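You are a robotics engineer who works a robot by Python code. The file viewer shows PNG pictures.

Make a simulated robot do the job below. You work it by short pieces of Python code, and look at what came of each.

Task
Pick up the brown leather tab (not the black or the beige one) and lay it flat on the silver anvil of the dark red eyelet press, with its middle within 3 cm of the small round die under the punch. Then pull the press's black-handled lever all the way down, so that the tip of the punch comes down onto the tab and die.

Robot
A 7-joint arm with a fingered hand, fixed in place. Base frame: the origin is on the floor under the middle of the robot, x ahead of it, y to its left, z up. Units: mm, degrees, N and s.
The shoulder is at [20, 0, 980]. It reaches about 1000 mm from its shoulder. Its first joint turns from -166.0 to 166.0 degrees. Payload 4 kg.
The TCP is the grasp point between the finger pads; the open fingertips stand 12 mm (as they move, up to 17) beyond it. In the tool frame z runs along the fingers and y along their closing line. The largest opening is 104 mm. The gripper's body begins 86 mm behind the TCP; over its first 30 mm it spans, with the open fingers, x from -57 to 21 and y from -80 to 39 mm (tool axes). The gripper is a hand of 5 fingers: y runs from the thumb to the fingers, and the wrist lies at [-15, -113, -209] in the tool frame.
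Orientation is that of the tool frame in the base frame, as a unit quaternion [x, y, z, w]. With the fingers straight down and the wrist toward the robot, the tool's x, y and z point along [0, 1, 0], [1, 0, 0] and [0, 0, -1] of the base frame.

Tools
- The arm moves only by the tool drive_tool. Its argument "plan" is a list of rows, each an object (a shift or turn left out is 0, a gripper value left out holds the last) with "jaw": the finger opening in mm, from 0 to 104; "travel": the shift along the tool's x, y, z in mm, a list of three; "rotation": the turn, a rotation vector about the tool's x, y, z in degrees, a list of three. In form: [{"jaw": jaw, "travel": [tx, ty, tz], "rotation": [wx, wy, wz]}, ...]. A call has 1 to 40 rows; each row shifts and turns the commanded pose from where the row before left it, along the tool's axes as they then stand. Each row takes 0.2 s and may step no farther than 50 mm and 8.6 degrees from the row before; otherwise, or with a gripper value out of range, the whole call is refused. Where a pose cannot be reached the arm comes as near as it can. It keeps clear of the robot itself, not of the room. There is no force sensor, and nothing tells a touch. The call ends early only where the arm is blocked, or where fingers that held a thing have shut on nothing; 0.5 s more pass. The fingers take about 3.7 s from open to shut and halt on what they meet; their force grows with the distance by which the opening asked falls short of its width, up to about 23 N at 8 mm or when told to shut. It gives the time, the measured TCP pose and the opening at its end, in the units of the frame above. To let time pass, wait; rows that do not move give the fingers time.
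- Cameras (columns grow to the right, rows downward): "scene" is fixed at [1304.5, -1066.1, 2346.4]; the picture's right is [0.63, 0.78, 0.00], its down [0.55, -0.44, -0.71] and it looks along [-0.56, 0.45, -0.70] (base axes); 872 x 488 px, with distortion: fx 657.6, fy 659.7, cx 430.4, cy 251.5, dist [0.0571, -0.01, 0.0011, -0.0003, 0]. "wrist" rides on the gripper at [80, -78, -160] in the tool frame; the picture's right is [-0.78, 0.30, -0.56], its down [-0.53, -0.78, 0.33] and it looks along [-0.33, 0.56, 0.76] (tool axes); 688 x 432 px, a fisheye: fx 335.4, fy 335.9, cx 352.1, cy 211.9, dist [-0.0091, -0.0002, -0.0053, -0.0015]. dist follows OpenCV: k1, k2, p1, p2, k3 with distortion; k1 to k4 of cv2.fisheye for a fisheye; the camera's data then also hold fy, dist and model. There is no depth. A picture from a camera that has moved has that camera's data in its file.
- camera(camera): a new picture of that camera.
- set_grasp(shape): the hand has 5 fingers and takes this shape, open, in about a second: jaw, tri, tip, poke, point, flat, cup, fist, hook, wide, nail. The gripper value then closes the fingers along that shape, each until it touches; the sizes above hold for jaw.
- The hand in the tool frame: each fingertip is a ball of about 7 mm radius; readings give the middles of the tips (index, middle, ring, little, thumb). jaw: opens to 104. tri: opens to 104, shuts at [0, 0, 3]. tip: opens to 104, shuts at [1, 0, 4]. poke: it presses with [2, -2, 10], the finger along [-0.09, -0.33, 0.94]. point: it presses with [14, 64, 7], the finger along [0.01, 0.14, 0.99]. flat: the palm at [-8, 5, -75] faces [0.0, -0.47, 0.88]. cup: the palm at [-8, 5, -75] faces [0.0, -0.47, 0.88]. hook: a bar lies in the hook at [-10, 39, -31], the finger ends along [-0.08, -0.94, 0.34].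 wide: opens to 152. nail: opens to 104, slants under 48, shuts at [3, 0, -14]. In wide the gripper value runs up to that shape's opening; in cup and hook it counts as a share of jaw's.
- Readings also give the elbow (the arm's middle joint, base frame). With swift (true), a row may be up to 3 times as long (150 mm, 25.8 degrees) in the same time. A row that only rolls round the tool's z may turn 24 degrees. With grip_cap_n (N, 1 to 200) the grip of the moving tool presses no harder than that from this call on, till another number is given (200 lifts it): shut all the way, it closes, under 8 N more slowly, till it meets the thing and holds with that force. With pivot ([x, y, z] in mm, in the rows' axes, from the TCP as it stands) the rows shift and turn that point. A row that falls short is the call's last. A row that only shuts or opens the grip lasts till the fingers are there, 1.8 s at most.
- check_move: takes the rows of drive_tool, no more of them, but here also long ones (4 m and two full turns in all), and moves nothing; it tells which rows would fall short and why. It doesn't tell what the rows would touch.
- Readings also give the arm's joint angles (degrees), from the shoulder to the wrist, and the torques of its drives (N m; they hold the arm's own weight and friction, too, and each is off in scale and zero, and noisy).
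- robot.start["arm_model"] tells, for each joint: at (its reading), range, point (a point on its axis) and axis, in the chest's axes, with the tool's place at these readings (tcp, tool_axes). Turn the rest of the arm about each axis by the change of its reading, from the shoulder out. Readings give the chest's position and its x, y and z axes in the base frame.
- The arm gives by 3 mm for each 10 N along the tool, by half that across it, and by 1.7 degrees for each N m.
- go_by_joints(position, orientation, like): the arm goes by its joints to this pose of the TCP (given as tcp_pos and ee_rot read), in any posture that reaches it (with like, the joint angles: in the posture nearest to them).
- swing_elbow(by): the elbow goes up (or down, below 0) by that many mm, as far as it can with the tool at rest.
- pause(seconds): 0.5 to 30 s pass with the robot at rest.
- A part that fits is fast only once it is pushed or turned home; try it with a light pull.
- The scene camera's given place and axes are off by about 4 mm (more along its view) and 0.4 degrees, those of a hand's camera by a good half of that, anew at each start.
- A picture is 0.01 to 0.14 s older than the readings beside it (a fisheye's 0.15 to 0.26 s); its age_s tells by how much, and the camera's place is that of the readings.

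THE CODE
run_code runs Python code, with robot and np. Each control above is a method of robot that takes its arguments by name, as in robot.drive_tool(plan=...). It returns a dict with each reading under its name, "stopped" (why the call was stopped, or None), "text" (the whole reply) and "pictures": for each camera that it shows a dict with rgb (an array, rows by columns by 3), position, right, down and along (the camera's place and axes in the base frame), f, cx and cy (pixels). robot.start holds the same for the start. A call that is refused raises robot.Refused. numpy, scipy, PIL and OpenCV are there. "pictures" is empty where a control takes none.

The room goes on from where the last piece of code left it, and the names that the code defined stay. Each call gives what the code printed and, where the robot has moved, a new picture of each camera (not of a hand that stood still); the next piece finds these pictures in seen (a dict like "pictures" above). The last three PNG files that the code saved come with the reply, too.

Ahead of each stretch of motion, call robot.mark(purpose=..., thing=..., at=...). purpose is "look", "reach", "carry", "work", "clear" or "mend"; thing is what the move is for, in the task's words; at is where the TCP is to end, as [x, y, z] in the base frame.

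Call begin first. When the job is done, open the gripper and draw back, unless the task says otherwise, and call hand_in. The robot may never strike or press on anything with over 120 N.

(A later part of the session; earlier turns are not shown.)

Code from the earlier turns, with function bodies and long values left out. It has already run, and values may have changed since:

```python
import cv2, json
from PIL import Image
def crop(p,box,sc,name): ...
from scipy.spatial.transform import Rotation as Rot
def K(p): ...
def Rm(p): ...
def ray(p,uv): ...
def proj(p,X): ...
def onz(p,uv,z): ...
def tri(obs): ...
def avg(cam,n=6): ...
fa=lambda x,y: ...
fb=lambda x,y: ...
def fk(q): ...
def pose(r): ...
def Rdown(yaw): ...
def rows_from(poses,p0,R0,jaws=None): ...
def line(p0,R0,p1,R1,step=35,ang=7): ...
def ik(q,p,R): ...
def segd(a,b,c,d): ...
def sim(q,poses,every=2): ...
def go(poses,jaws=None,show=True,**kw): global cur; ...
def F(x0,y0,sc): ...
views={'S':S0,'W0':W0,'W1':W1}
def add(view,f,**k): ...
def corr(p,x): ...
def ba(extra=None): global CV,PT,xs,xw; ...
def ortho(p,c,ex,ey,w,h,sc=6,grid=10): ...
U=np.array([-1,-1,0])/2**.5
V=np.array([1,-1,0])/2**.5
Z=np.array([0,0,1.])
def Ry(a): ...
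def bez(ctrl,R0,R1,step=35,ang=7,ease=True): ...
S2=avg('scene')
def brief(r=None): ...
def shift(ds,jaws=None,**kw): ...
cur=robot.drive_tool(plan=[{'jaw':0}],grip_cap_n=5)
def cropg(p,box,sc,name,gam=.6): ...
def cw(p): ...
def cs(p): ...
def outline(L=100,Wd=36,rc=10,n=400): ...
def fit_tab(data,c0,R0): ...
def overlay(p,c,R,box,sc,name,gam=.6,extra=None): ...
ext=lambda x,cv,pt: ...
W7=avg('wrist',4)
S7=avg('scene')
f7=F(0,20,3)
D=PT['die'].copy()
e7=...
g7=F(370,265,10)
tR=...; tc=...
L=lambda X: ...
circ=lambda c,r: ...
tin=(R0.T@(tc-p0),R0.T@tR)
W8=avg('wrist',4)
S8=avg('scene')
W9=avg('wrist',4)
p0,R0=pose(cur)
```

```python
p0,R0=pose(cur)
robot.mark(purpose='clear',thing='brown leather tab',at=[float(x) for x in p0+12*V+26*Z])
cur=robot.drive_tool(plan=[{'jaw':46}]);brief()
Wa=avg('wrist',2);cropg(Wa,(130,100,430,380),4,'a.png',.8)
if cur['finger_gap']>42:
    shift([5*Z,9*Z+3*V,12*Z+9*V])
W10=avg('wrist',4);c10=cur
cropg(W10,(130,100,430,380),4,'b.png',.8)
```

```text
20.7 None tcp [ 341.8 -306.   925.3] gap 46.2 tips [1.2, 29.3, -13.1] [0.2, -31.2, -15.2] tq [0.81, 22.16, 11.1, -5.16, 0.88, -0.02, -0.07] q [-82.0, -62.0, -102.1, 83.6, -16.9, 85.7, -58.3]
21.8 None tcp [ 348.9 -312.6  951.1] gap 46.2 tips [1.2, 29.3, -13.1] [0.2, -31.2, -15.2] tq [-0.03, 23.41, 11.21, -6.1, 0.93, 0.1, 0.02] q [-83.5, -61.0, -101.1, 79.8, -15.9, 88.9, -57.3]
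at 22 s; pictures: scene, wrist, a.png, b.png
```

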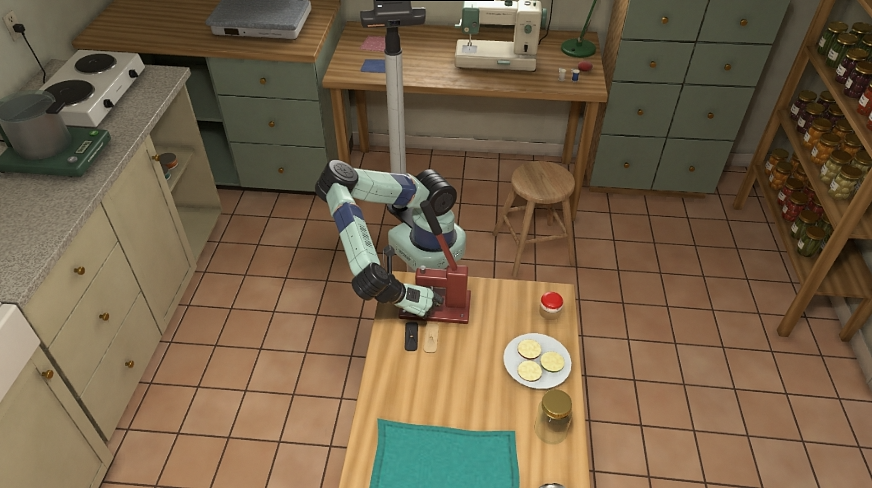

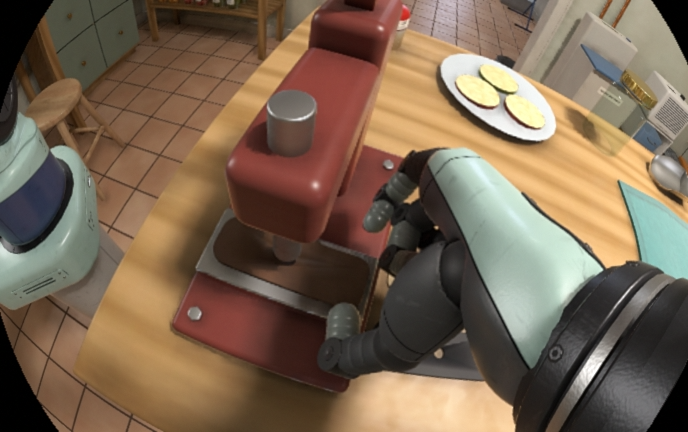

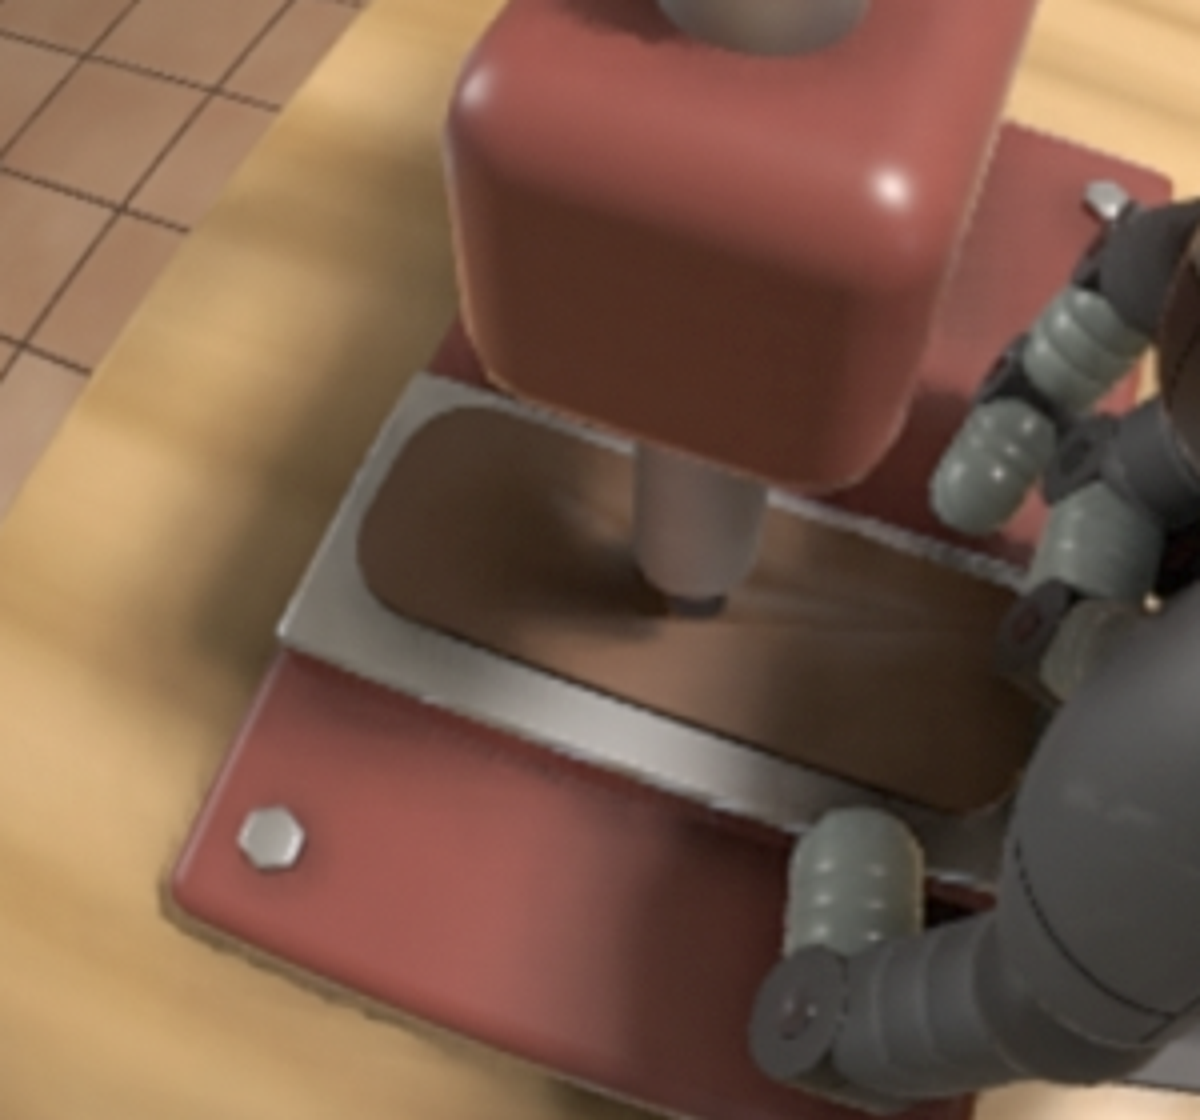

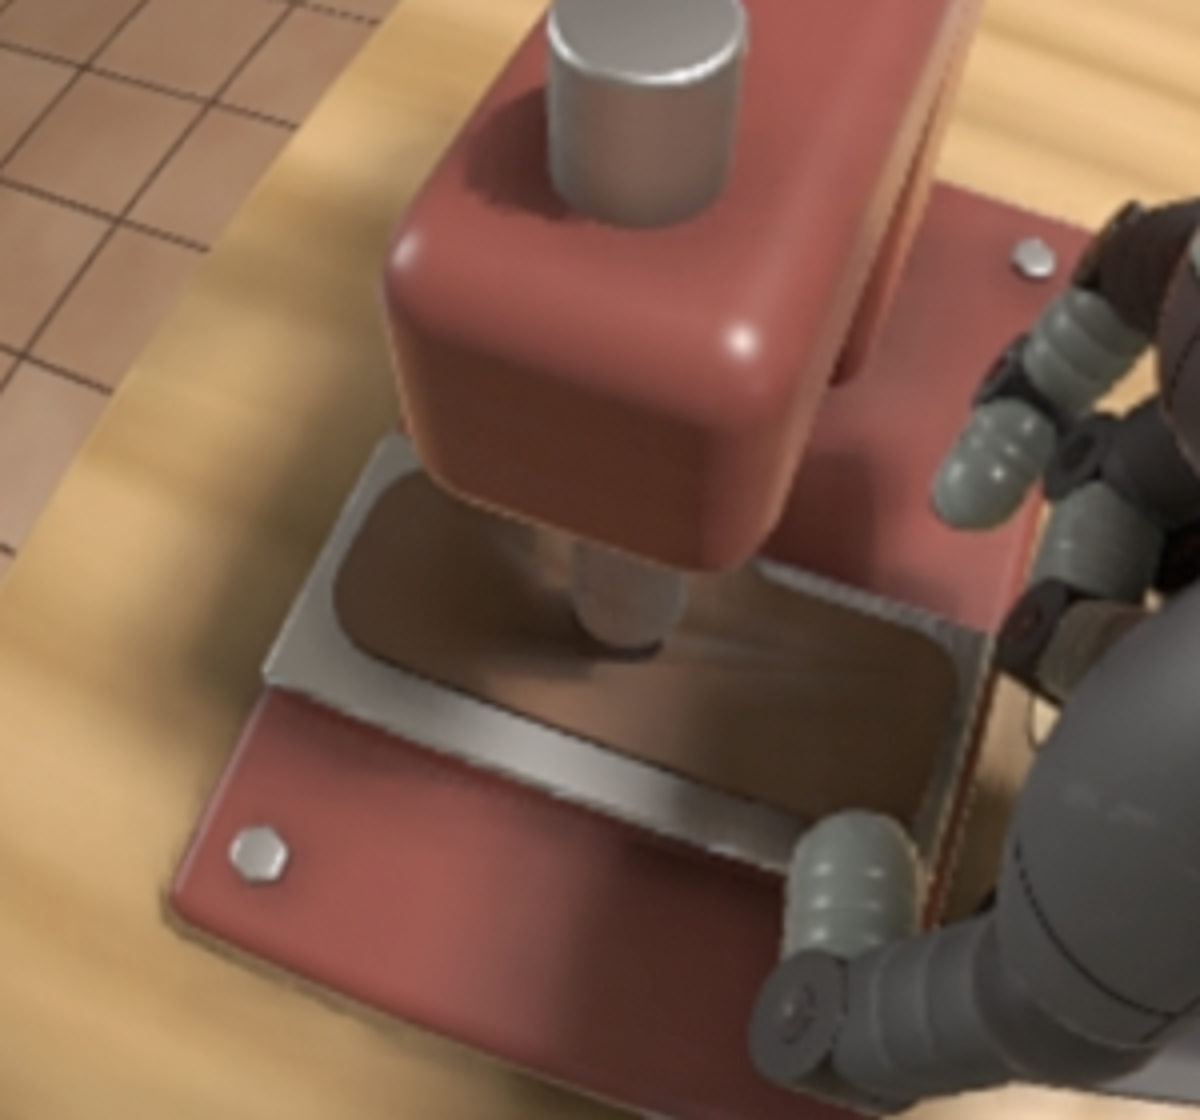

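```python
B=lambda u,v,h:D+u*U+v*V+h*Z
print('ltip',L(PT['ltip']),'U dir',np.degrees(np.arctan2(*(PT['sBR']+PT['sBL']-PT['sFR']-PT['sFL'])[[1,0]])))
Image.fromarray(ortho(cs(S2),B(-50,0,240),-U,-Z,160,280,4)).save('c.png')
LV=(B(-95,0,107),B(-5,0,358))
dv=lambda a:np.sin(np.radians(a))*U+np.cos(np.radians(a))*Z
tv=lambda a:np.cos(np.radians(a))*U-np.sin(np.radians(a))*Z
AX=np.cross(Z,U)
RV=lambda b:Rot.from_rotvec(AX*np.radians(b)).as_matrix()
piv=B(-92,0,115);rr=228
def lever_pose(a,b,ft=np.array([-2.5,42,7]),off=18,lean=0):
    R=RV(b)@Rdown(45)@Ry(lean);return piv+rr*dv(a)-off*tv(a)-R@ft,R
p0,R0=pose(cur)
ps,Rs=lever_pose(19.7,5,off=28)
print(L(ps))
P1=bez([p0,B(0,95,70),B(5,95,220),ps+70*V-30*Z],R0,Rs,step=35)
P2=line(*P1[-1],ps,Rs,step=20)
P3=[lever_pose(a,5+(a-20)*.15) for a in np.arange(20,96,5)]
q=sim(cur['joint angles'],P1+P2+P3)
print(robot.check_move(plan=rows_from(P1+P2+P3,p0,R0))['text'])
```

```text
ltip [ -5.2  -1.1 358.5] U dir 45.04819379093131
[  0.9  -2.5 342.4]
[ 357.2 -321.2  963.1] [ -84.5  -60.7 -100.6   77.2  -15.9   90.   -57.7] 0.0 elb [ -11.9 -329.8 1166. ] d up/fore/hand/cam [360, 202, 128, 132]
[ 376.1 -342.1 1024.2] [-86.7 -57.8 -97.6  69.  -15.2  93.8 -58.9] 0.0 elb [   1.5 -321.  1182.5] d up/fore/hand/cam [343, 187, 120, 121]
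[ 381.8 -349.5 1091.3] [-87.4 -53.9 -94.2  62.6 -14.1  97.2 -59.6] 0.0 elb [   5.9 -306.8 1203.8] d up/fore/hand/cam [332, 169, 111, 103]
[ 380.3 -348.6 1159.1] [-87.6 -49.8 -90.9  56.5 -12.9 100.3 -60.1] 0.0 elb [   7.8 -289.9 1225.4] d up/fore/hand/cam [325, 166, 97, 103]
[ 373.1 -340.1 1226. ] [-87.6 -45.5 -87.7  50.5 -11.7 103.2 -60.5] 0.0 elb [   8.8 -270.6 1246.6] d up/fore/hand/cam [321, 180, 76, 134]
[ 358.  -324.2 1249.8] [-84.3 -43.  -84.9  51.7  -9.7 103.5 -59.8] 0.0 elb [  -5.9 -257.6 1258.1] d up/fore/hand/cam [335, 193, 53, 153]
[ 333.3 -299.4 1264.8] [-77.7 -40.4 -80.7  56.2  -6.5 103.2 -58.5] 0.0 elb [ -32.6 -240.6 1269.4] d up/fore/hand/cam [362, 208, 20, 174]
[ 313.4 -294.5 1268.6] [-73.3 -39.8 -78.2  58.3  -5.2 103.7 -58.7] 0.0 elb [ -50.  -233.1 1271.8] d up/fore/hand/cam [379, 221, 22, 190]
[ 287.  -321.  1253.6] [-69.5 -42.7 -77.6  59.4  -5.5 104.7 -61.8] 0.0 elb [ -70.4 -241.5 1259.1] d up/fore/hand/cam [398, 241, 62, 206]
[ 262.6 -345.3 1232.2] [-66.1 -45.9 -77.5  61.1  -6.1 105.  -64.9] 0.0 elb [ -90.7 -249.6 1244.2] d up/fore/hand/cam [415, 262, 102, 224]
[ 241.2 -366.8 1205.2] [-63.1 -49.4 -77.8  63.4  -7.1 104.6 -68.1] 0.0 elb [-110.6 -257.2 1227.4] d up/fore/hand/cam [426, 282, 139, 244]
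[ 223.3 -384.7 1173.3] [-60.5 -52.9 -78.5  66.1  -8.3 103.7 -71.3] 0.0 elb [-129.4 -263.9 1209. ] d up/fore/hand/cam [432, 302, 174, 265]
[ 209.4 -398.5 1137.5] [-58.3 -56.6 -79.6  69.1  -9.7 102.1 -74.3] 0.0 elb [-146.7 -269.9 1189.2] d up/fore/hand/cam [434, 320, 204, 286]
[ 200.  -407.9 1098.9] [-56.5 -60.3 -81.   72.5 -11.2  99.9 -77.2] 0.0 elb [-162.1 -275.1 1168.5] d up/fore/hand/cam [435, 338, 230, 307]
[ 195.5 -412.5 1058.4] [-55.1 -63.9 -82.7  76.  -12.8  97.2 -79.7] 0.0 elb [-175.2 -279.8 1147.2] d up/fore/hand/cam [435, 353, 250, 326]
[ 195.  -413.  1037.9] [-54.6 -65.7 -83.7  77.8 -13.6  95.7 -80.9] 0.0 elb [-180.9 -282.  1136.5] d up/fore/hand/cam [435, 360, 257, 335]
every row is in reach
fingertips at the last pose, as now bent (base frame): [[213.0, -396.0, 1059.0], [190.0, -433.0, 1081.0], [198.0, -448.0, 1088.0], [204.0, -458.0, 1094.0], [172.0, -438.0, 1043.0]]
at 22 s; pictures: scene, wrist, c.png
```

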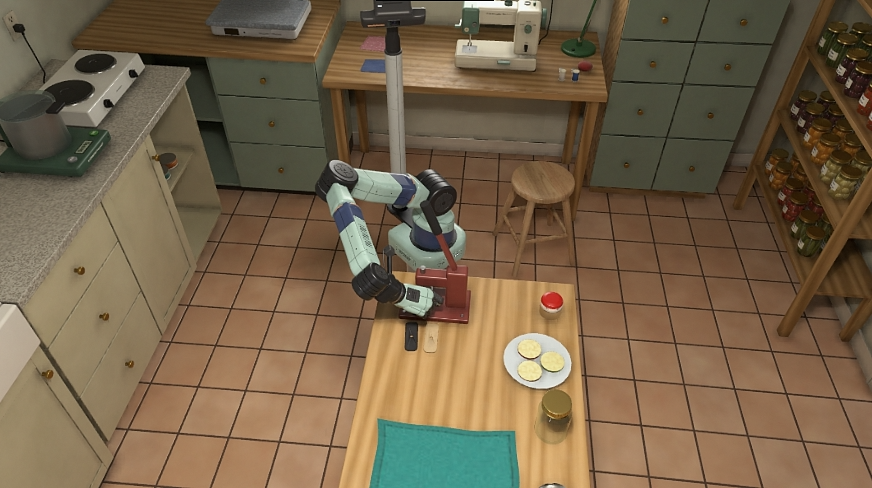

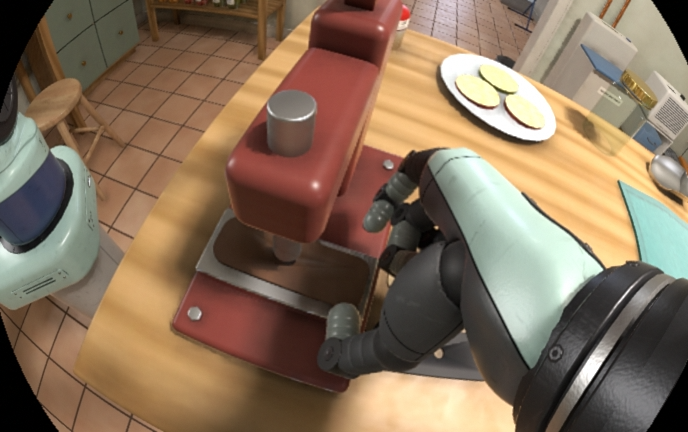

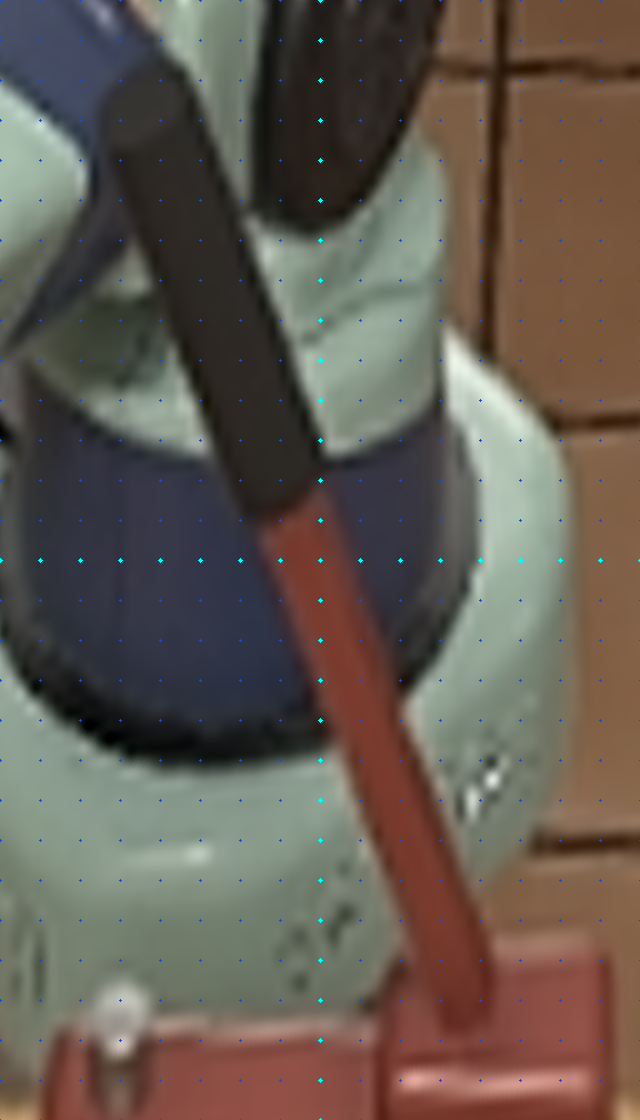

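```python
piv=B(-91.3,0,115);rr=225
ps,Rs=lever_pose(19.6,5,off=28)
robot.mark(purpose='reach',thing='black-handled lever',at=[float(x) for x in ps])
p0,R0=pose(cur)
P1=bez([p0,B(0,95,70),B(5,95,220),ps+68*V-20*Z],R0,Rs,step=35)
go(P1,jaws=[None,None]+list(np.linspace(52,100,len(P1)-2)),grip_cap_n=200,show=False);brief()
cur=robot.set_grasp(shape='jaw');print(cur['text'])
W11=avg('wrist',4);S11=avg('scene');c11=cur
print(L(pose(cur)[0]))
cropg(S11,(390,255,480,335),11,'b.png',.8)
```

```text
24.3 None tcp [ 370.7 -336.5 1249.6] gap 96.1 tips [-0.5, 55.2, 2.5] [-0.3, -58.1, 1.3] tq [0.57, 21.33, 7.13, -6.83, 0.82, -0.33, -0.04] q [-88.2, -43.9, -87.4, 47.7, -10.8, 104.5, -60.5]
clock: 25.2
tcp_pos: [370.6, -336.2, 1249.3]
ee_rot: [0.383, 0.923, 0.042, 0.019]
finger_gap: 96.9
shape: jaw
fingertips: [[6.2, 58.9, 2.9], [-10.3, 57.3, 4.3], [-27.4, 50.3, 1.5], [-43.5, 48.7, -15.3], [0.4, -58.1, 1.5]]
joint angles: [-88.2, -43.9, -87.4, 47.8, -10.8, 104.5, -60.5]
joint torques: [0.54, 20.24, 7.5, -6.78, 0.84, -0.44, -0.03]
elbow: [15.1, -263.5, 1255.5]
chest position: [-0.5, 0.2, 980.3]
chest axes: [[1.0, 0.0, 0.0], [0.0, 1.0, 0.0], [0.0, 0.0, 1.0]]
[  0.6  67.4 319.4]
at 29 s; pictures: scene, wrist, b.png
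```

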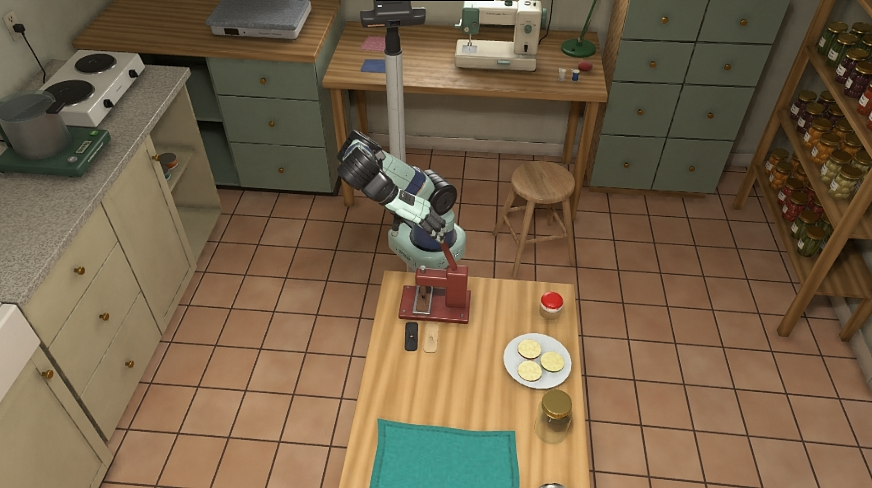

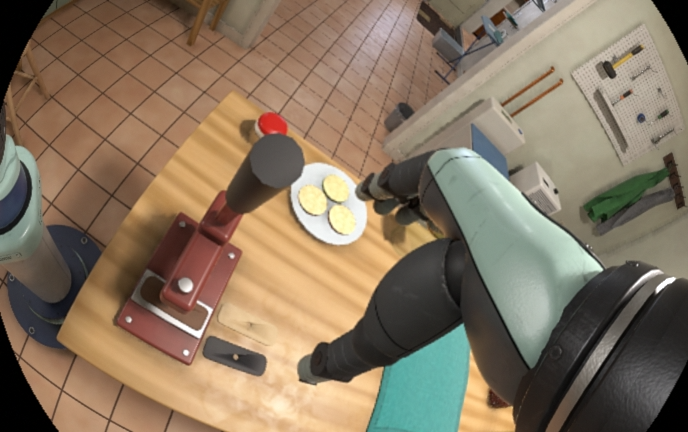

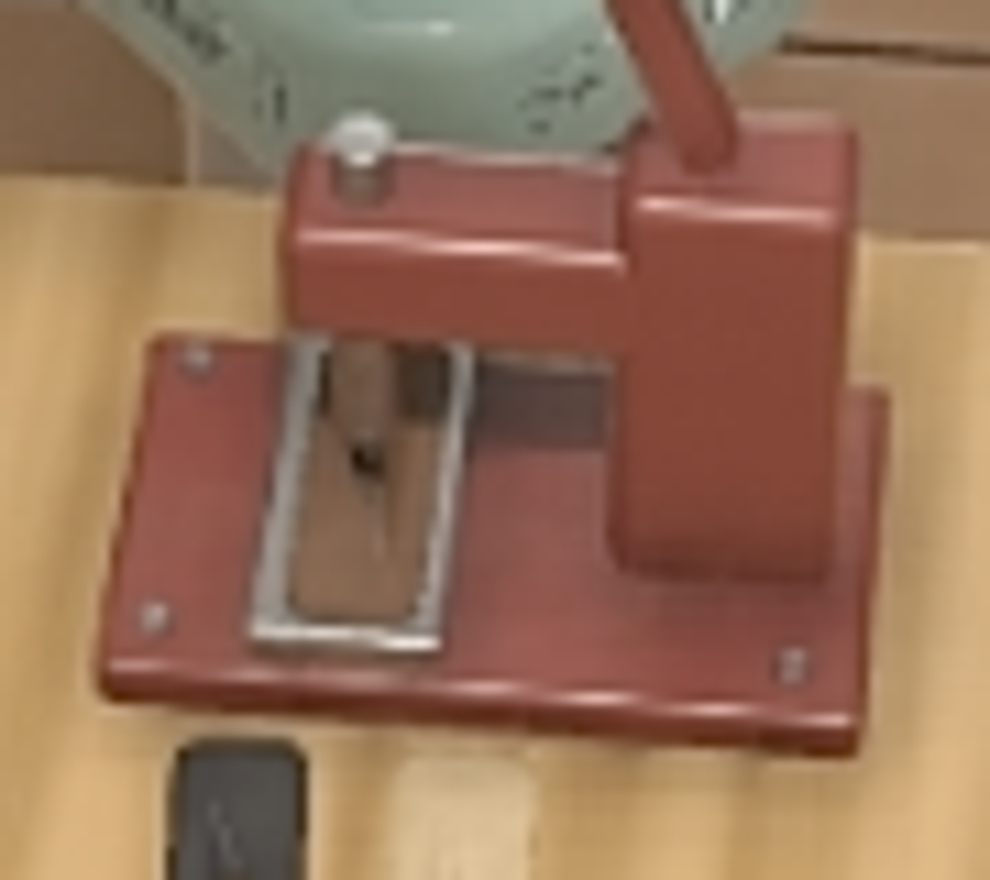

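```python
def draw_lever(p,a,box,sc,name,pv=None,Lr=255,gam=.6,voff=0):
    pv=piv if pv is None else pv
    im=np.array(Image.fromarray((255*(p['rgb']/255.)**gam).astype(np.uint8)).crop(box).resize(((box[2]-box[0])*sc,(box[3]-box[1])*sc),Image.BICUBIC))
    T=lambda X:((proj(p,X)-box[:2]+.5)*sc).round().astype(np.int32)
    for r_ in (Lr,Lr-100):
        cv2.polylines(im,[T([pv+voff*V+r_*dv(a)+12*(np.cos(w)*tv(a)+np.sin(w)*V) for w in np.linspace(0,6.28,30)])],True,(0,255,0),1)
    cv2.polylines(im,[T([pv+voff*V+r_*dv(a) for r_ in np.linspace(0,Lr,20)])],False,(0,255,255),1)
    for u in T([PT[k] for k in ('sFL','sFR','sBL','sBR','ptop')]): cv2.circle(im,tuple(int(x) for x in u),2,(0,0,255),-1)
    Image.fromarray(im).save(name)
W11=avg('wrist',3)
draw_lever(cw(W11),19.6,(100,120,400,390),4,'a.png')
```

```text
at 32 s; pictures: a.png
```

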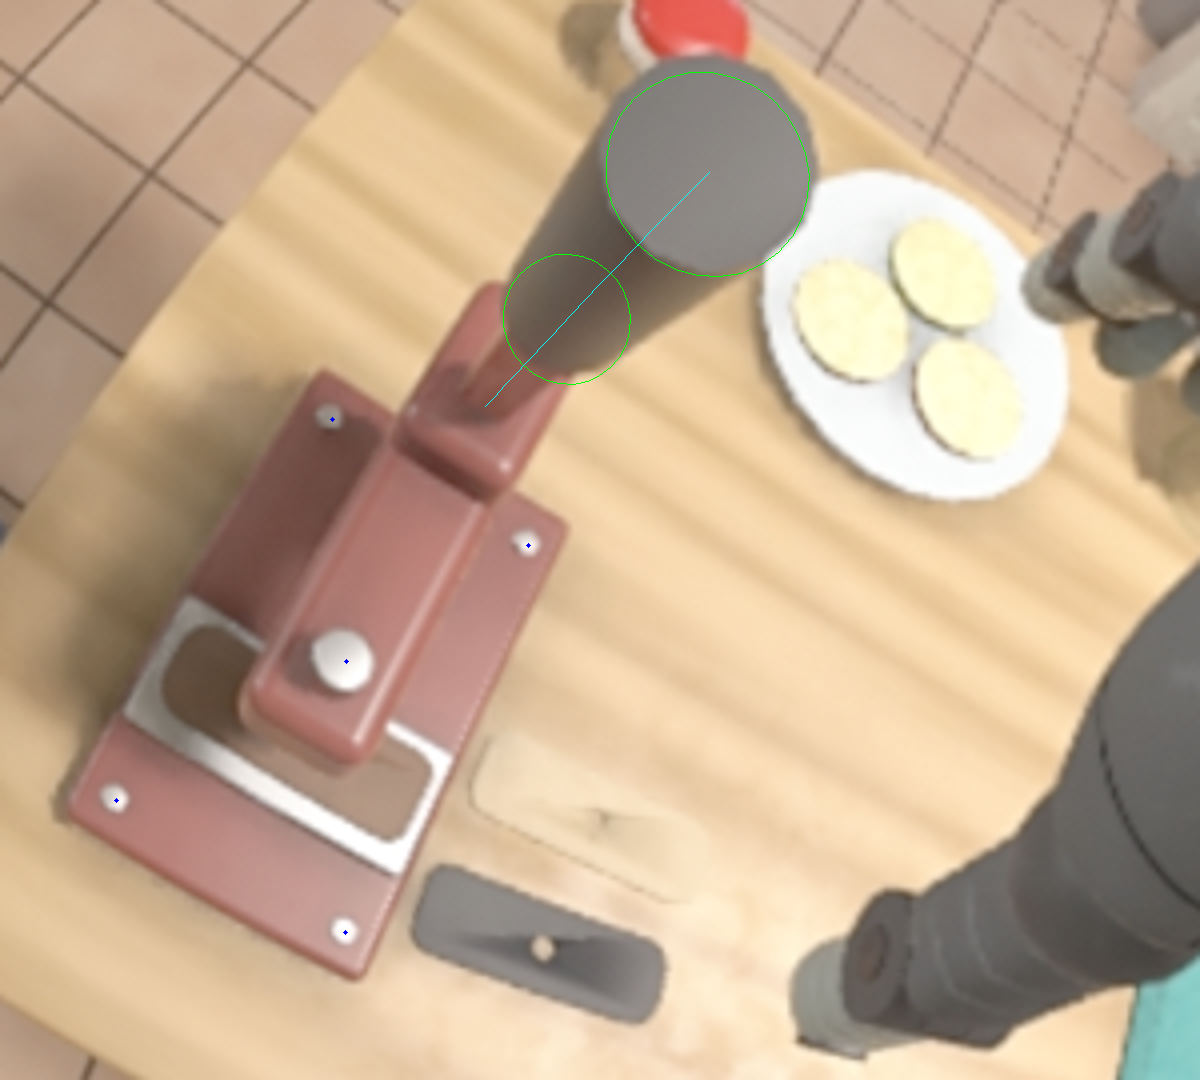

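```python
p0,R0=pose(cur)
ps,Rs=lever_pose(19.6,5,off=27)
robot.mark(purpose='reach',thing='black-handled lever',at=[float(x) for x in ps])
P2=bez([p0,ps+35*V,ps],R0,Rs,step=16)
go(P2,jaws=list(np.linspace(94,70,len(P2)-1))+[70])
W12=avg('wrist',3);c12=cur
p,R=pose(cur);print([L(p+R@x) for x in cur['fingertips']])
draw_lever(cw(W12),19.6,(140,120,440,390),4,'a.png')
```

```text
clock: 33.9
tcp_pos: [319.5, -287.0, 1269.1]
ee_rot: [0.383, 0.923, 0.038, 0.014]
finger_gap: 71.7
shape: jaw
fingertips: [[6.1, 42.1, 4.0], [-11.1, 42.4, 4.3], [-27.7, 42.8, -0.2], [-42.7, 44.5, -13.0], [-0.1, -43.1, 2.4]]
joint angles: [-73.7, -39.2, -78.4, 58.9, -4.9, 103.1, -57.9]
joint torques: [0.04, 16.7, 7.31, -7.91, 0.81, -0.37, 0.06]
elbow: [-46.5, -230.8, 1275.7]
joints allow a turn about the tool's z of: [180.0, -20.0]
chest position: [-0.5, 0.2, 980.3]
chest axes: [[1.0, 0.0, 0.0], [0.0, 1.0, 0.0], [0.0, 0.0, 1.0]]
[array([-40.4,  -9.6, 338.6]), array([-40.7,   7.6, 338.3]), array([-40.7,  24.2, 342.8]), array([-41.4,  39.3, 355.6]), array([ 44.7,  -3.5, 333.3])]
at 34 s; pictures: scene, wrist, a.png
```

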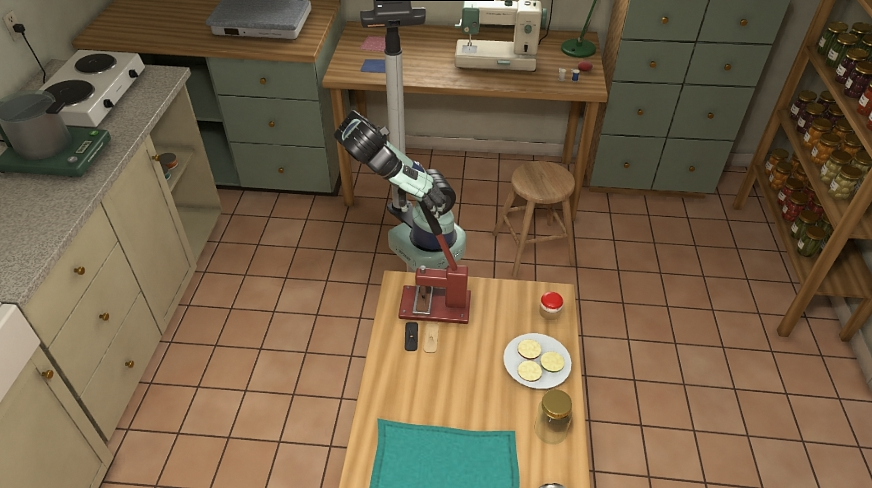

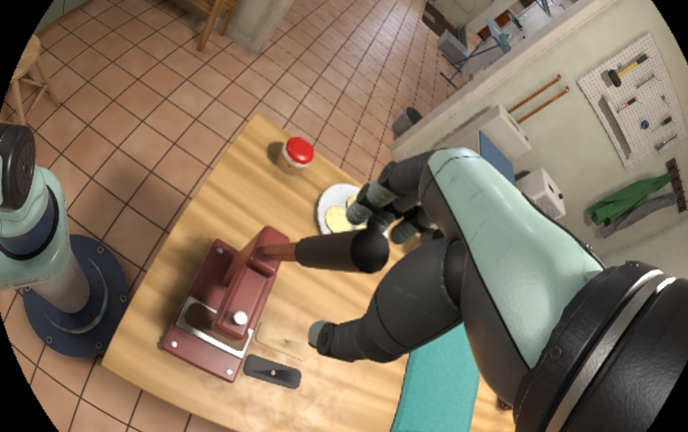

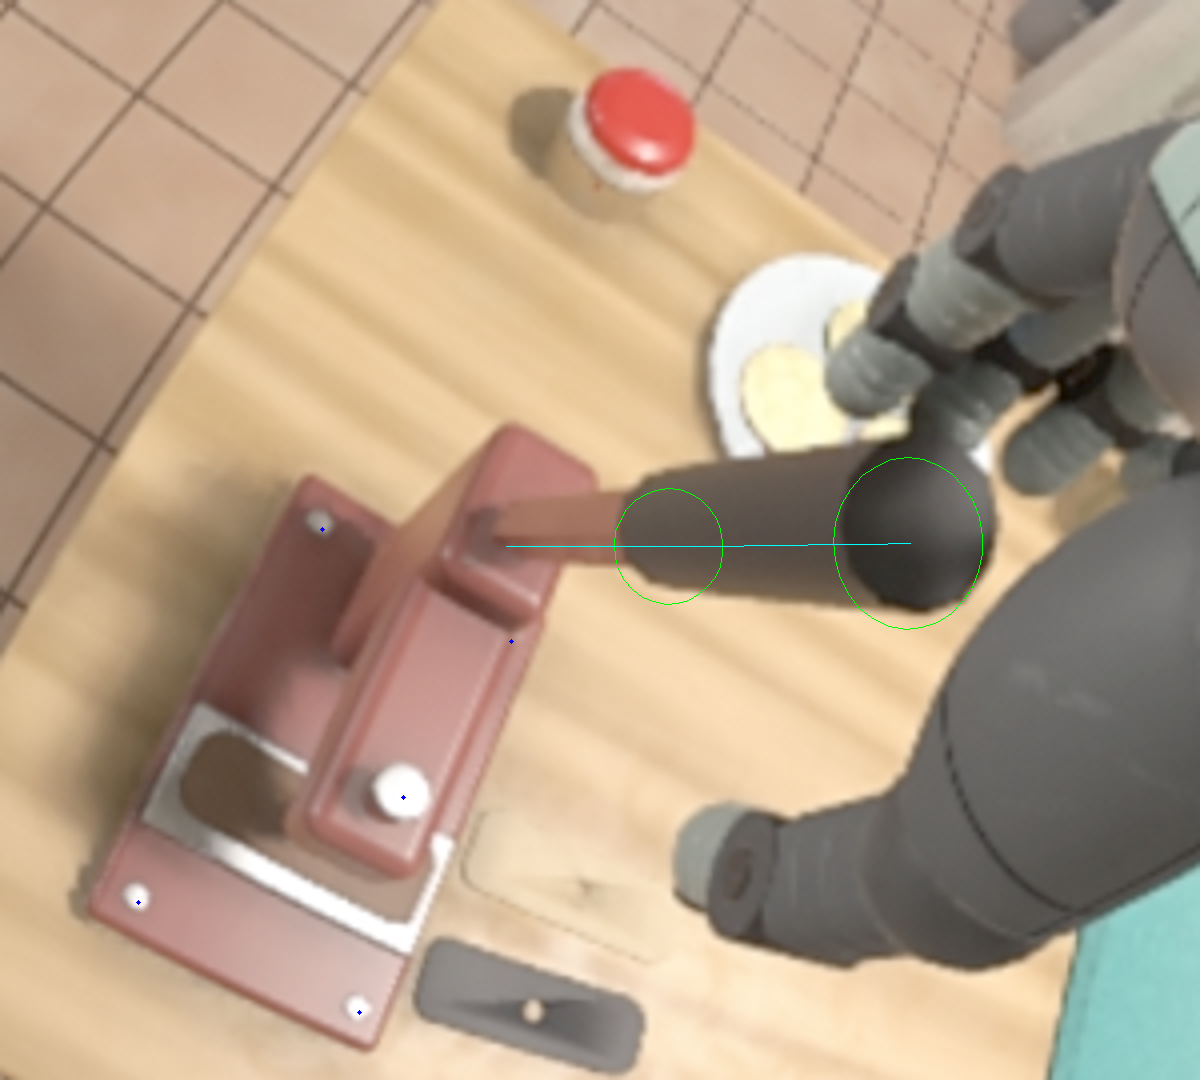

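```python
FT=np.array([-3.2,42.2,4.1]);rr=224
lp=lambda a:lever_pose(a,5+(a-19.6)*.15,ft=FT)
def state():
    p,R=pose(cur);m=p+R@(np.array(cur['fingertips'][0])+cur['fingertips'][1])/2-piv
    print('finger angle',np.degrees(np.arctan2(m@U,m@Z)).round(1),'r',np.hypot(m@U,m@Z).round(1),'v',(m@V).round(1),cur['fingertips'][:3]);brief()
robot.mark(purpose='work',thing='black-handled lever',at=[float(x) for x in lp(85)[0]])
go([lp(a) for a in (19.6,22,25.5,30,35,40,45,48)],show=False);state()
W13=avg('wrist',3);S13=avg('scene',4);c13=cur
draw_lever(cw(W13),48,(140,80,440,350),4,'a.png')
Image.fromarray(ortho(cs(S13),B(20,0,160),-U,-Z,320,360,3)).save('c.png')
```

```text
finger angle 42.8 r 223.5 v 0.5 [[6.1, 42.1, 4.0], [-11.1, 42.4, 4.3], [-27.7, 42.8, -0.2]]
36.1 None tcp [ 249.1 -359.6 1205.9] gap 72.4 tips [6.1, 42.1, 4.0] [-0.1, -43.1, 2.4] tq [1.24, 18.63, 7.59, -6.58, 0.4, -0.25, -0.05] q [-62.9, -49.2, -77.0, 64.8, -7.0, 103.2, -67.4]
at 36 s; pictures: scene, wrist, a.png, c.png
```

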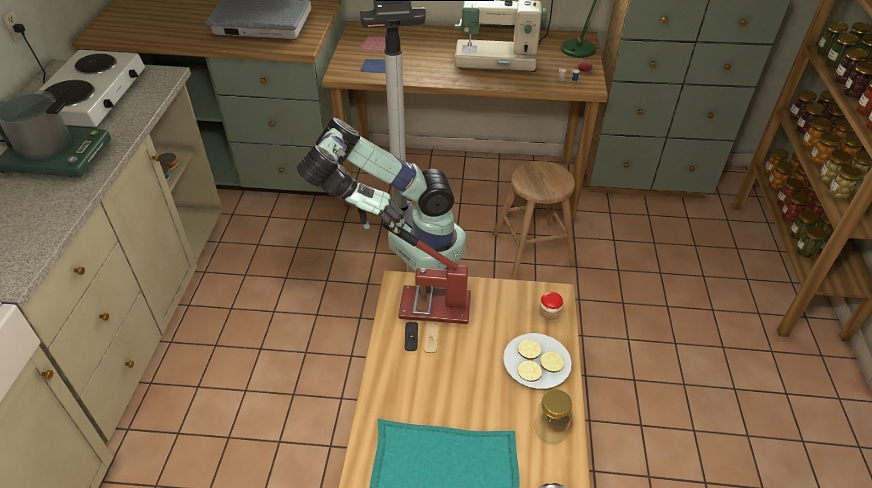

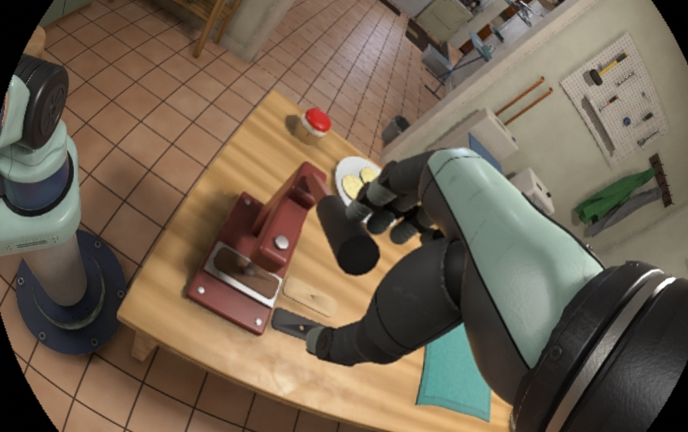

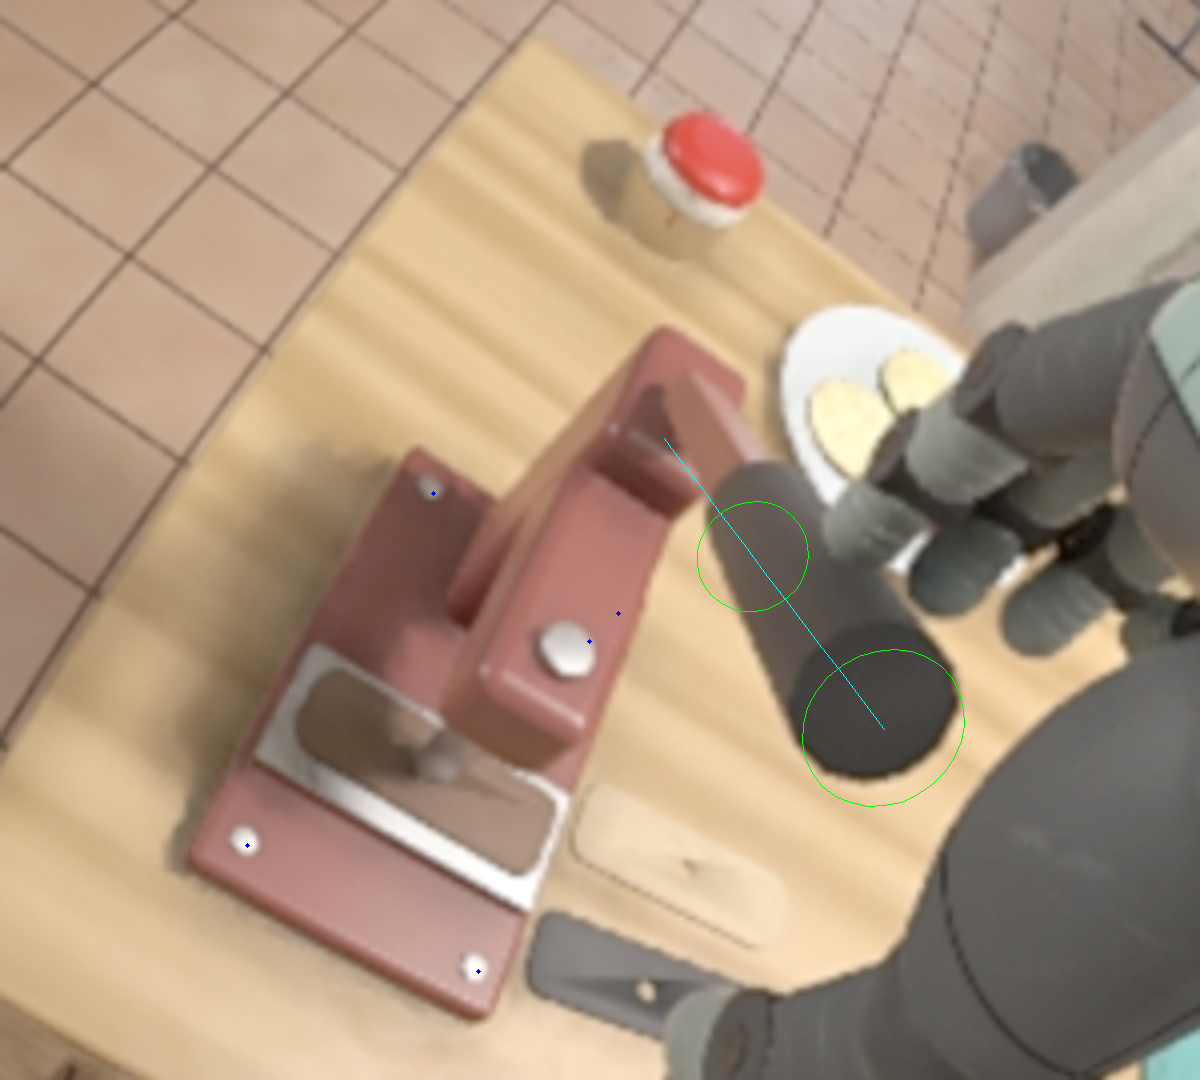

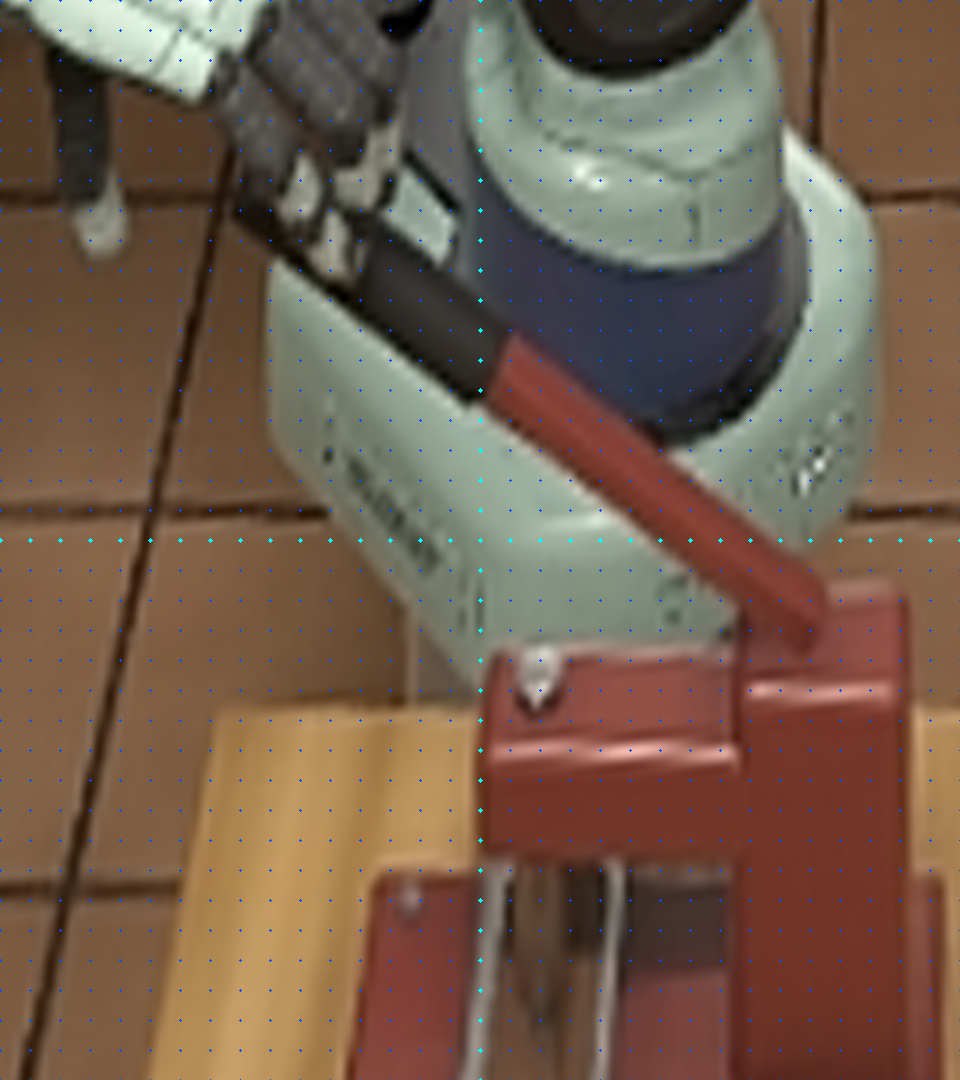

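```python
def onv(p,uv,v=0):
    o,d=ray(p,uv);return L(o+d*((D+v*V-o)@V)/(d@V))
f13=F(140,80,4)
print('tip',onv(cw(W13),f13(875,700)),'ptop',onv(cw(W13),f13(568,646)))
piv=B(-85,0,134);rr=204.5
lp=lambda a:lever_pose(a,5+(a-22)*.15,ft=FT)
state()
robot.mark(purpose='work',thing='black-handled lever',at=[float(x) for x in lp(85)[0]])
def pull(angles):
    global cur,acmd
    cur=robot.drive_tool(plan=rows_from([lp(a) for a in angles],*lp(acmd)));acmd=angles[-1];print('cmd',acmd);state()
acmd=50.1
pull([53,58,63,68,72,75])
W14=avg('wrist',3);S14=avg('scene',4);c14=cur
draw_lever(cw(W14),75,(180,40,440,320),4,'a.png',Lr=237)
Image.fromarray(ortho(cs(S14),B(20,0,120),-U,-Z,320,300,3)).save('c.png')
```

```text
tip [ 91.1  -0.  281.4] ptop [ -7.    0.  109.2]
finger angle 45.2 r 205.4 v 0.5 [[6.1, 42.1, 4.0], [-11.1, 42.4, 4.3], [-27.7, 42.8, -0.2]]
36.1 None tcp [ 249.1 -359.6 1205.9] gap 72.4 tips [6.1, 42.1, 4.0] [-0.1, -43.1, 2.4] tq [1.24, 18.63, 7.59, -6.58, 0.4, -0.25, -0.05] q [-62.9, -49.2, -77.0, 64.8, -7.0, 103.2, -67.4]
cmd 75
finger angle 70.5 r 207.2 v 0.6 [[6.1, 41.1, 3.8], [-11.1, 42.4, 4.3], [-27.7, 42.8, -0.2]]
38.0 None tcp [ 214.7 -394.3 1127.6] gap 71.4 tips [6.1, 41.1, 3.8] [-0.1, -43.1, 2.4] tq [0.56, 20.09, 9.19, -5.83, 0.61, -0.33, 0.02] q [-57.8, -57.3, -79.8, 71.3, -9.4, 100.1, -74.8]
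at 38 s; pictures: scene, wrist, a.png, c.png
```

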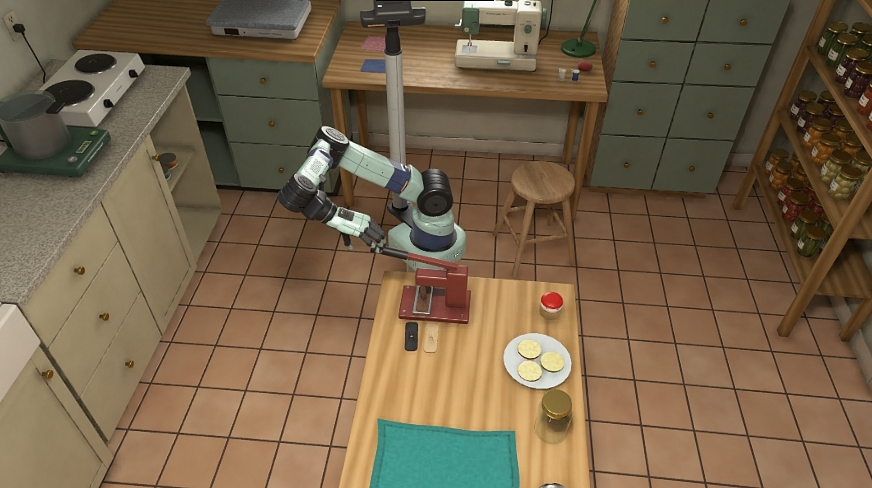

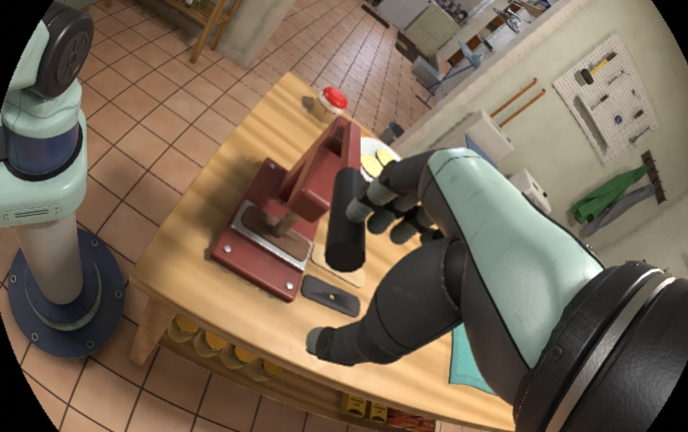

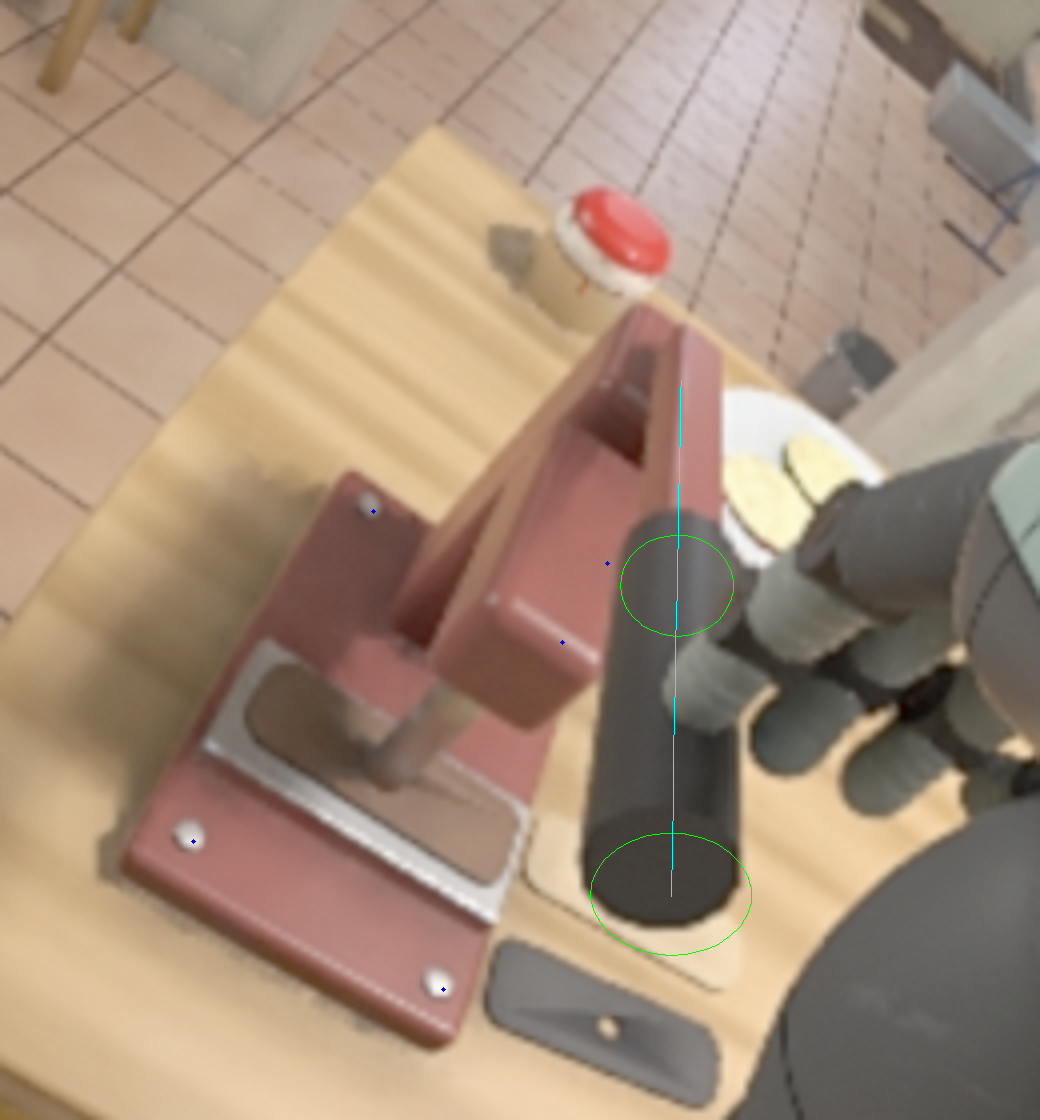

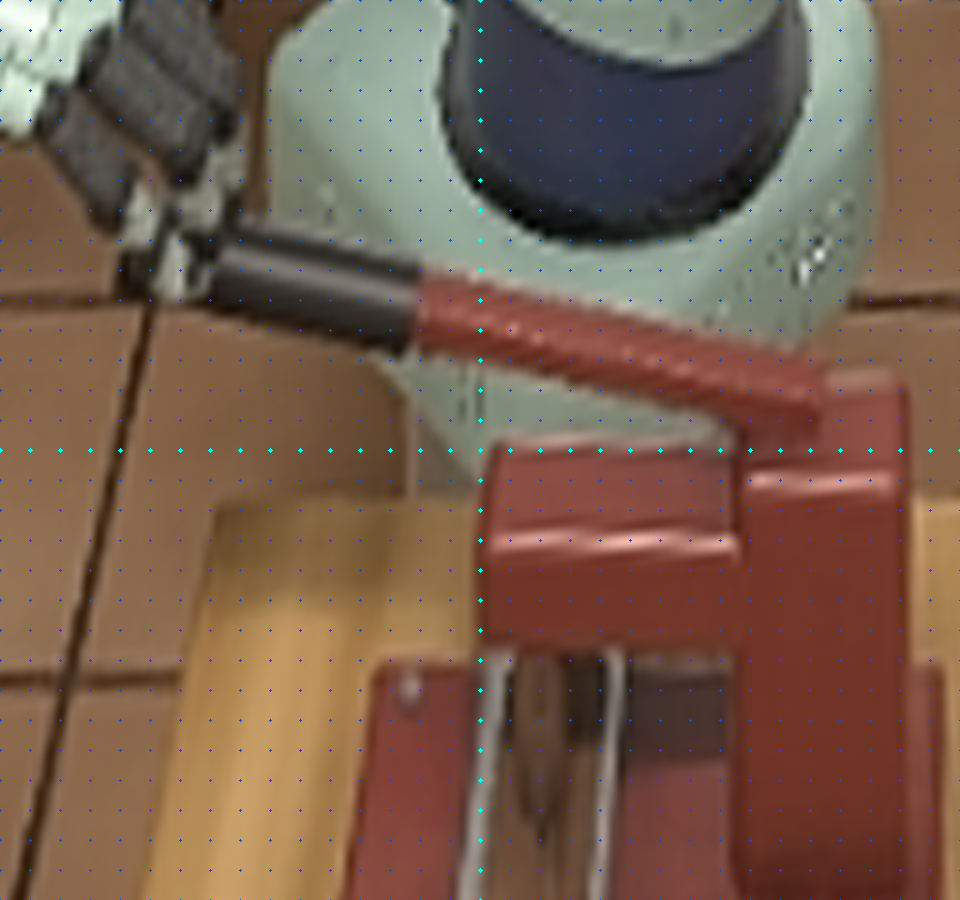

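```python
t0=cur['joint torques'][1]
for a in np.arange(77.2,97,2.2):
    pull([float(a)])
    if cur['stopped'] or cur['joint torques'][1]<t0-2.5: break
W15=avg('wrist',3);S15=avg('scene',6);c15=cur
cropg(W15,(200,90,420,310),5,'a.png',.7)
Image.fromarray(ortho(cs(S15),B(20,0,80),-U,-Z,320,300,3)).save('c.png')
```

```text
cmd 77.2
finger angle 72.3 r 207.3 v 0.8 [[5.8, 42.1, 3.3], [-10.4, 42.8, 3.6], [-27.7, 42.8, -0.2]]
38.7 None tcp [ 213.  -396.3 1120.4] gap 71.5 tips [5.8, 42.1, 3.3] [-0.1, -43.1, 2.4] tq [0.94, 20.1, 8.36, -5.8, 0.3, 0.04, 0.0] q [-57.4, -58.0, -80.0, 71.9, -9.7, 99.7, -75.3]
cmd 79.4
finger angle 73.5 r 206.2 v 1.4 [[5.6, 44.5, 4.1], [-11.0, 44.1, 3.8], [-27.7, 42.8, -0.2]]
39.6 None tcp [ 211.7 -397.9 1115.1] gap 73.8 tips [5.6, 44.5, 4.1] [-0.1, -43.1, 2.4] tq [1.08, 18.7, 5.52, -2.81, -1.02, 0.14, -0.06] q [-57.0, -58.9, -80.1, 72.2, -9.4, 99.3, -75.7]
cmd 81.60000000000001
finger angle 74.1 r 207.7 v 2.1 [[6.1, 44.8, 2.9], [-12.2, 44.0, 3.6], [-27.7, 42.8, -0.2]]
40.4 None tcp [ 210.8 -399.5 1111.8] gap 72.8 tips [6.1, 44.8, 2.9] [-0.1, -43.1, 2.4] tq [1.95, 17.25, -0.08, -0.19, -3.35, 0.68, -0.2] q [-56.9, -59.9, -80.1, 72.5, -9.1, 99.0, -76.0]
at 40 s; pictures: scene, wrist, a.png, c.png
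```

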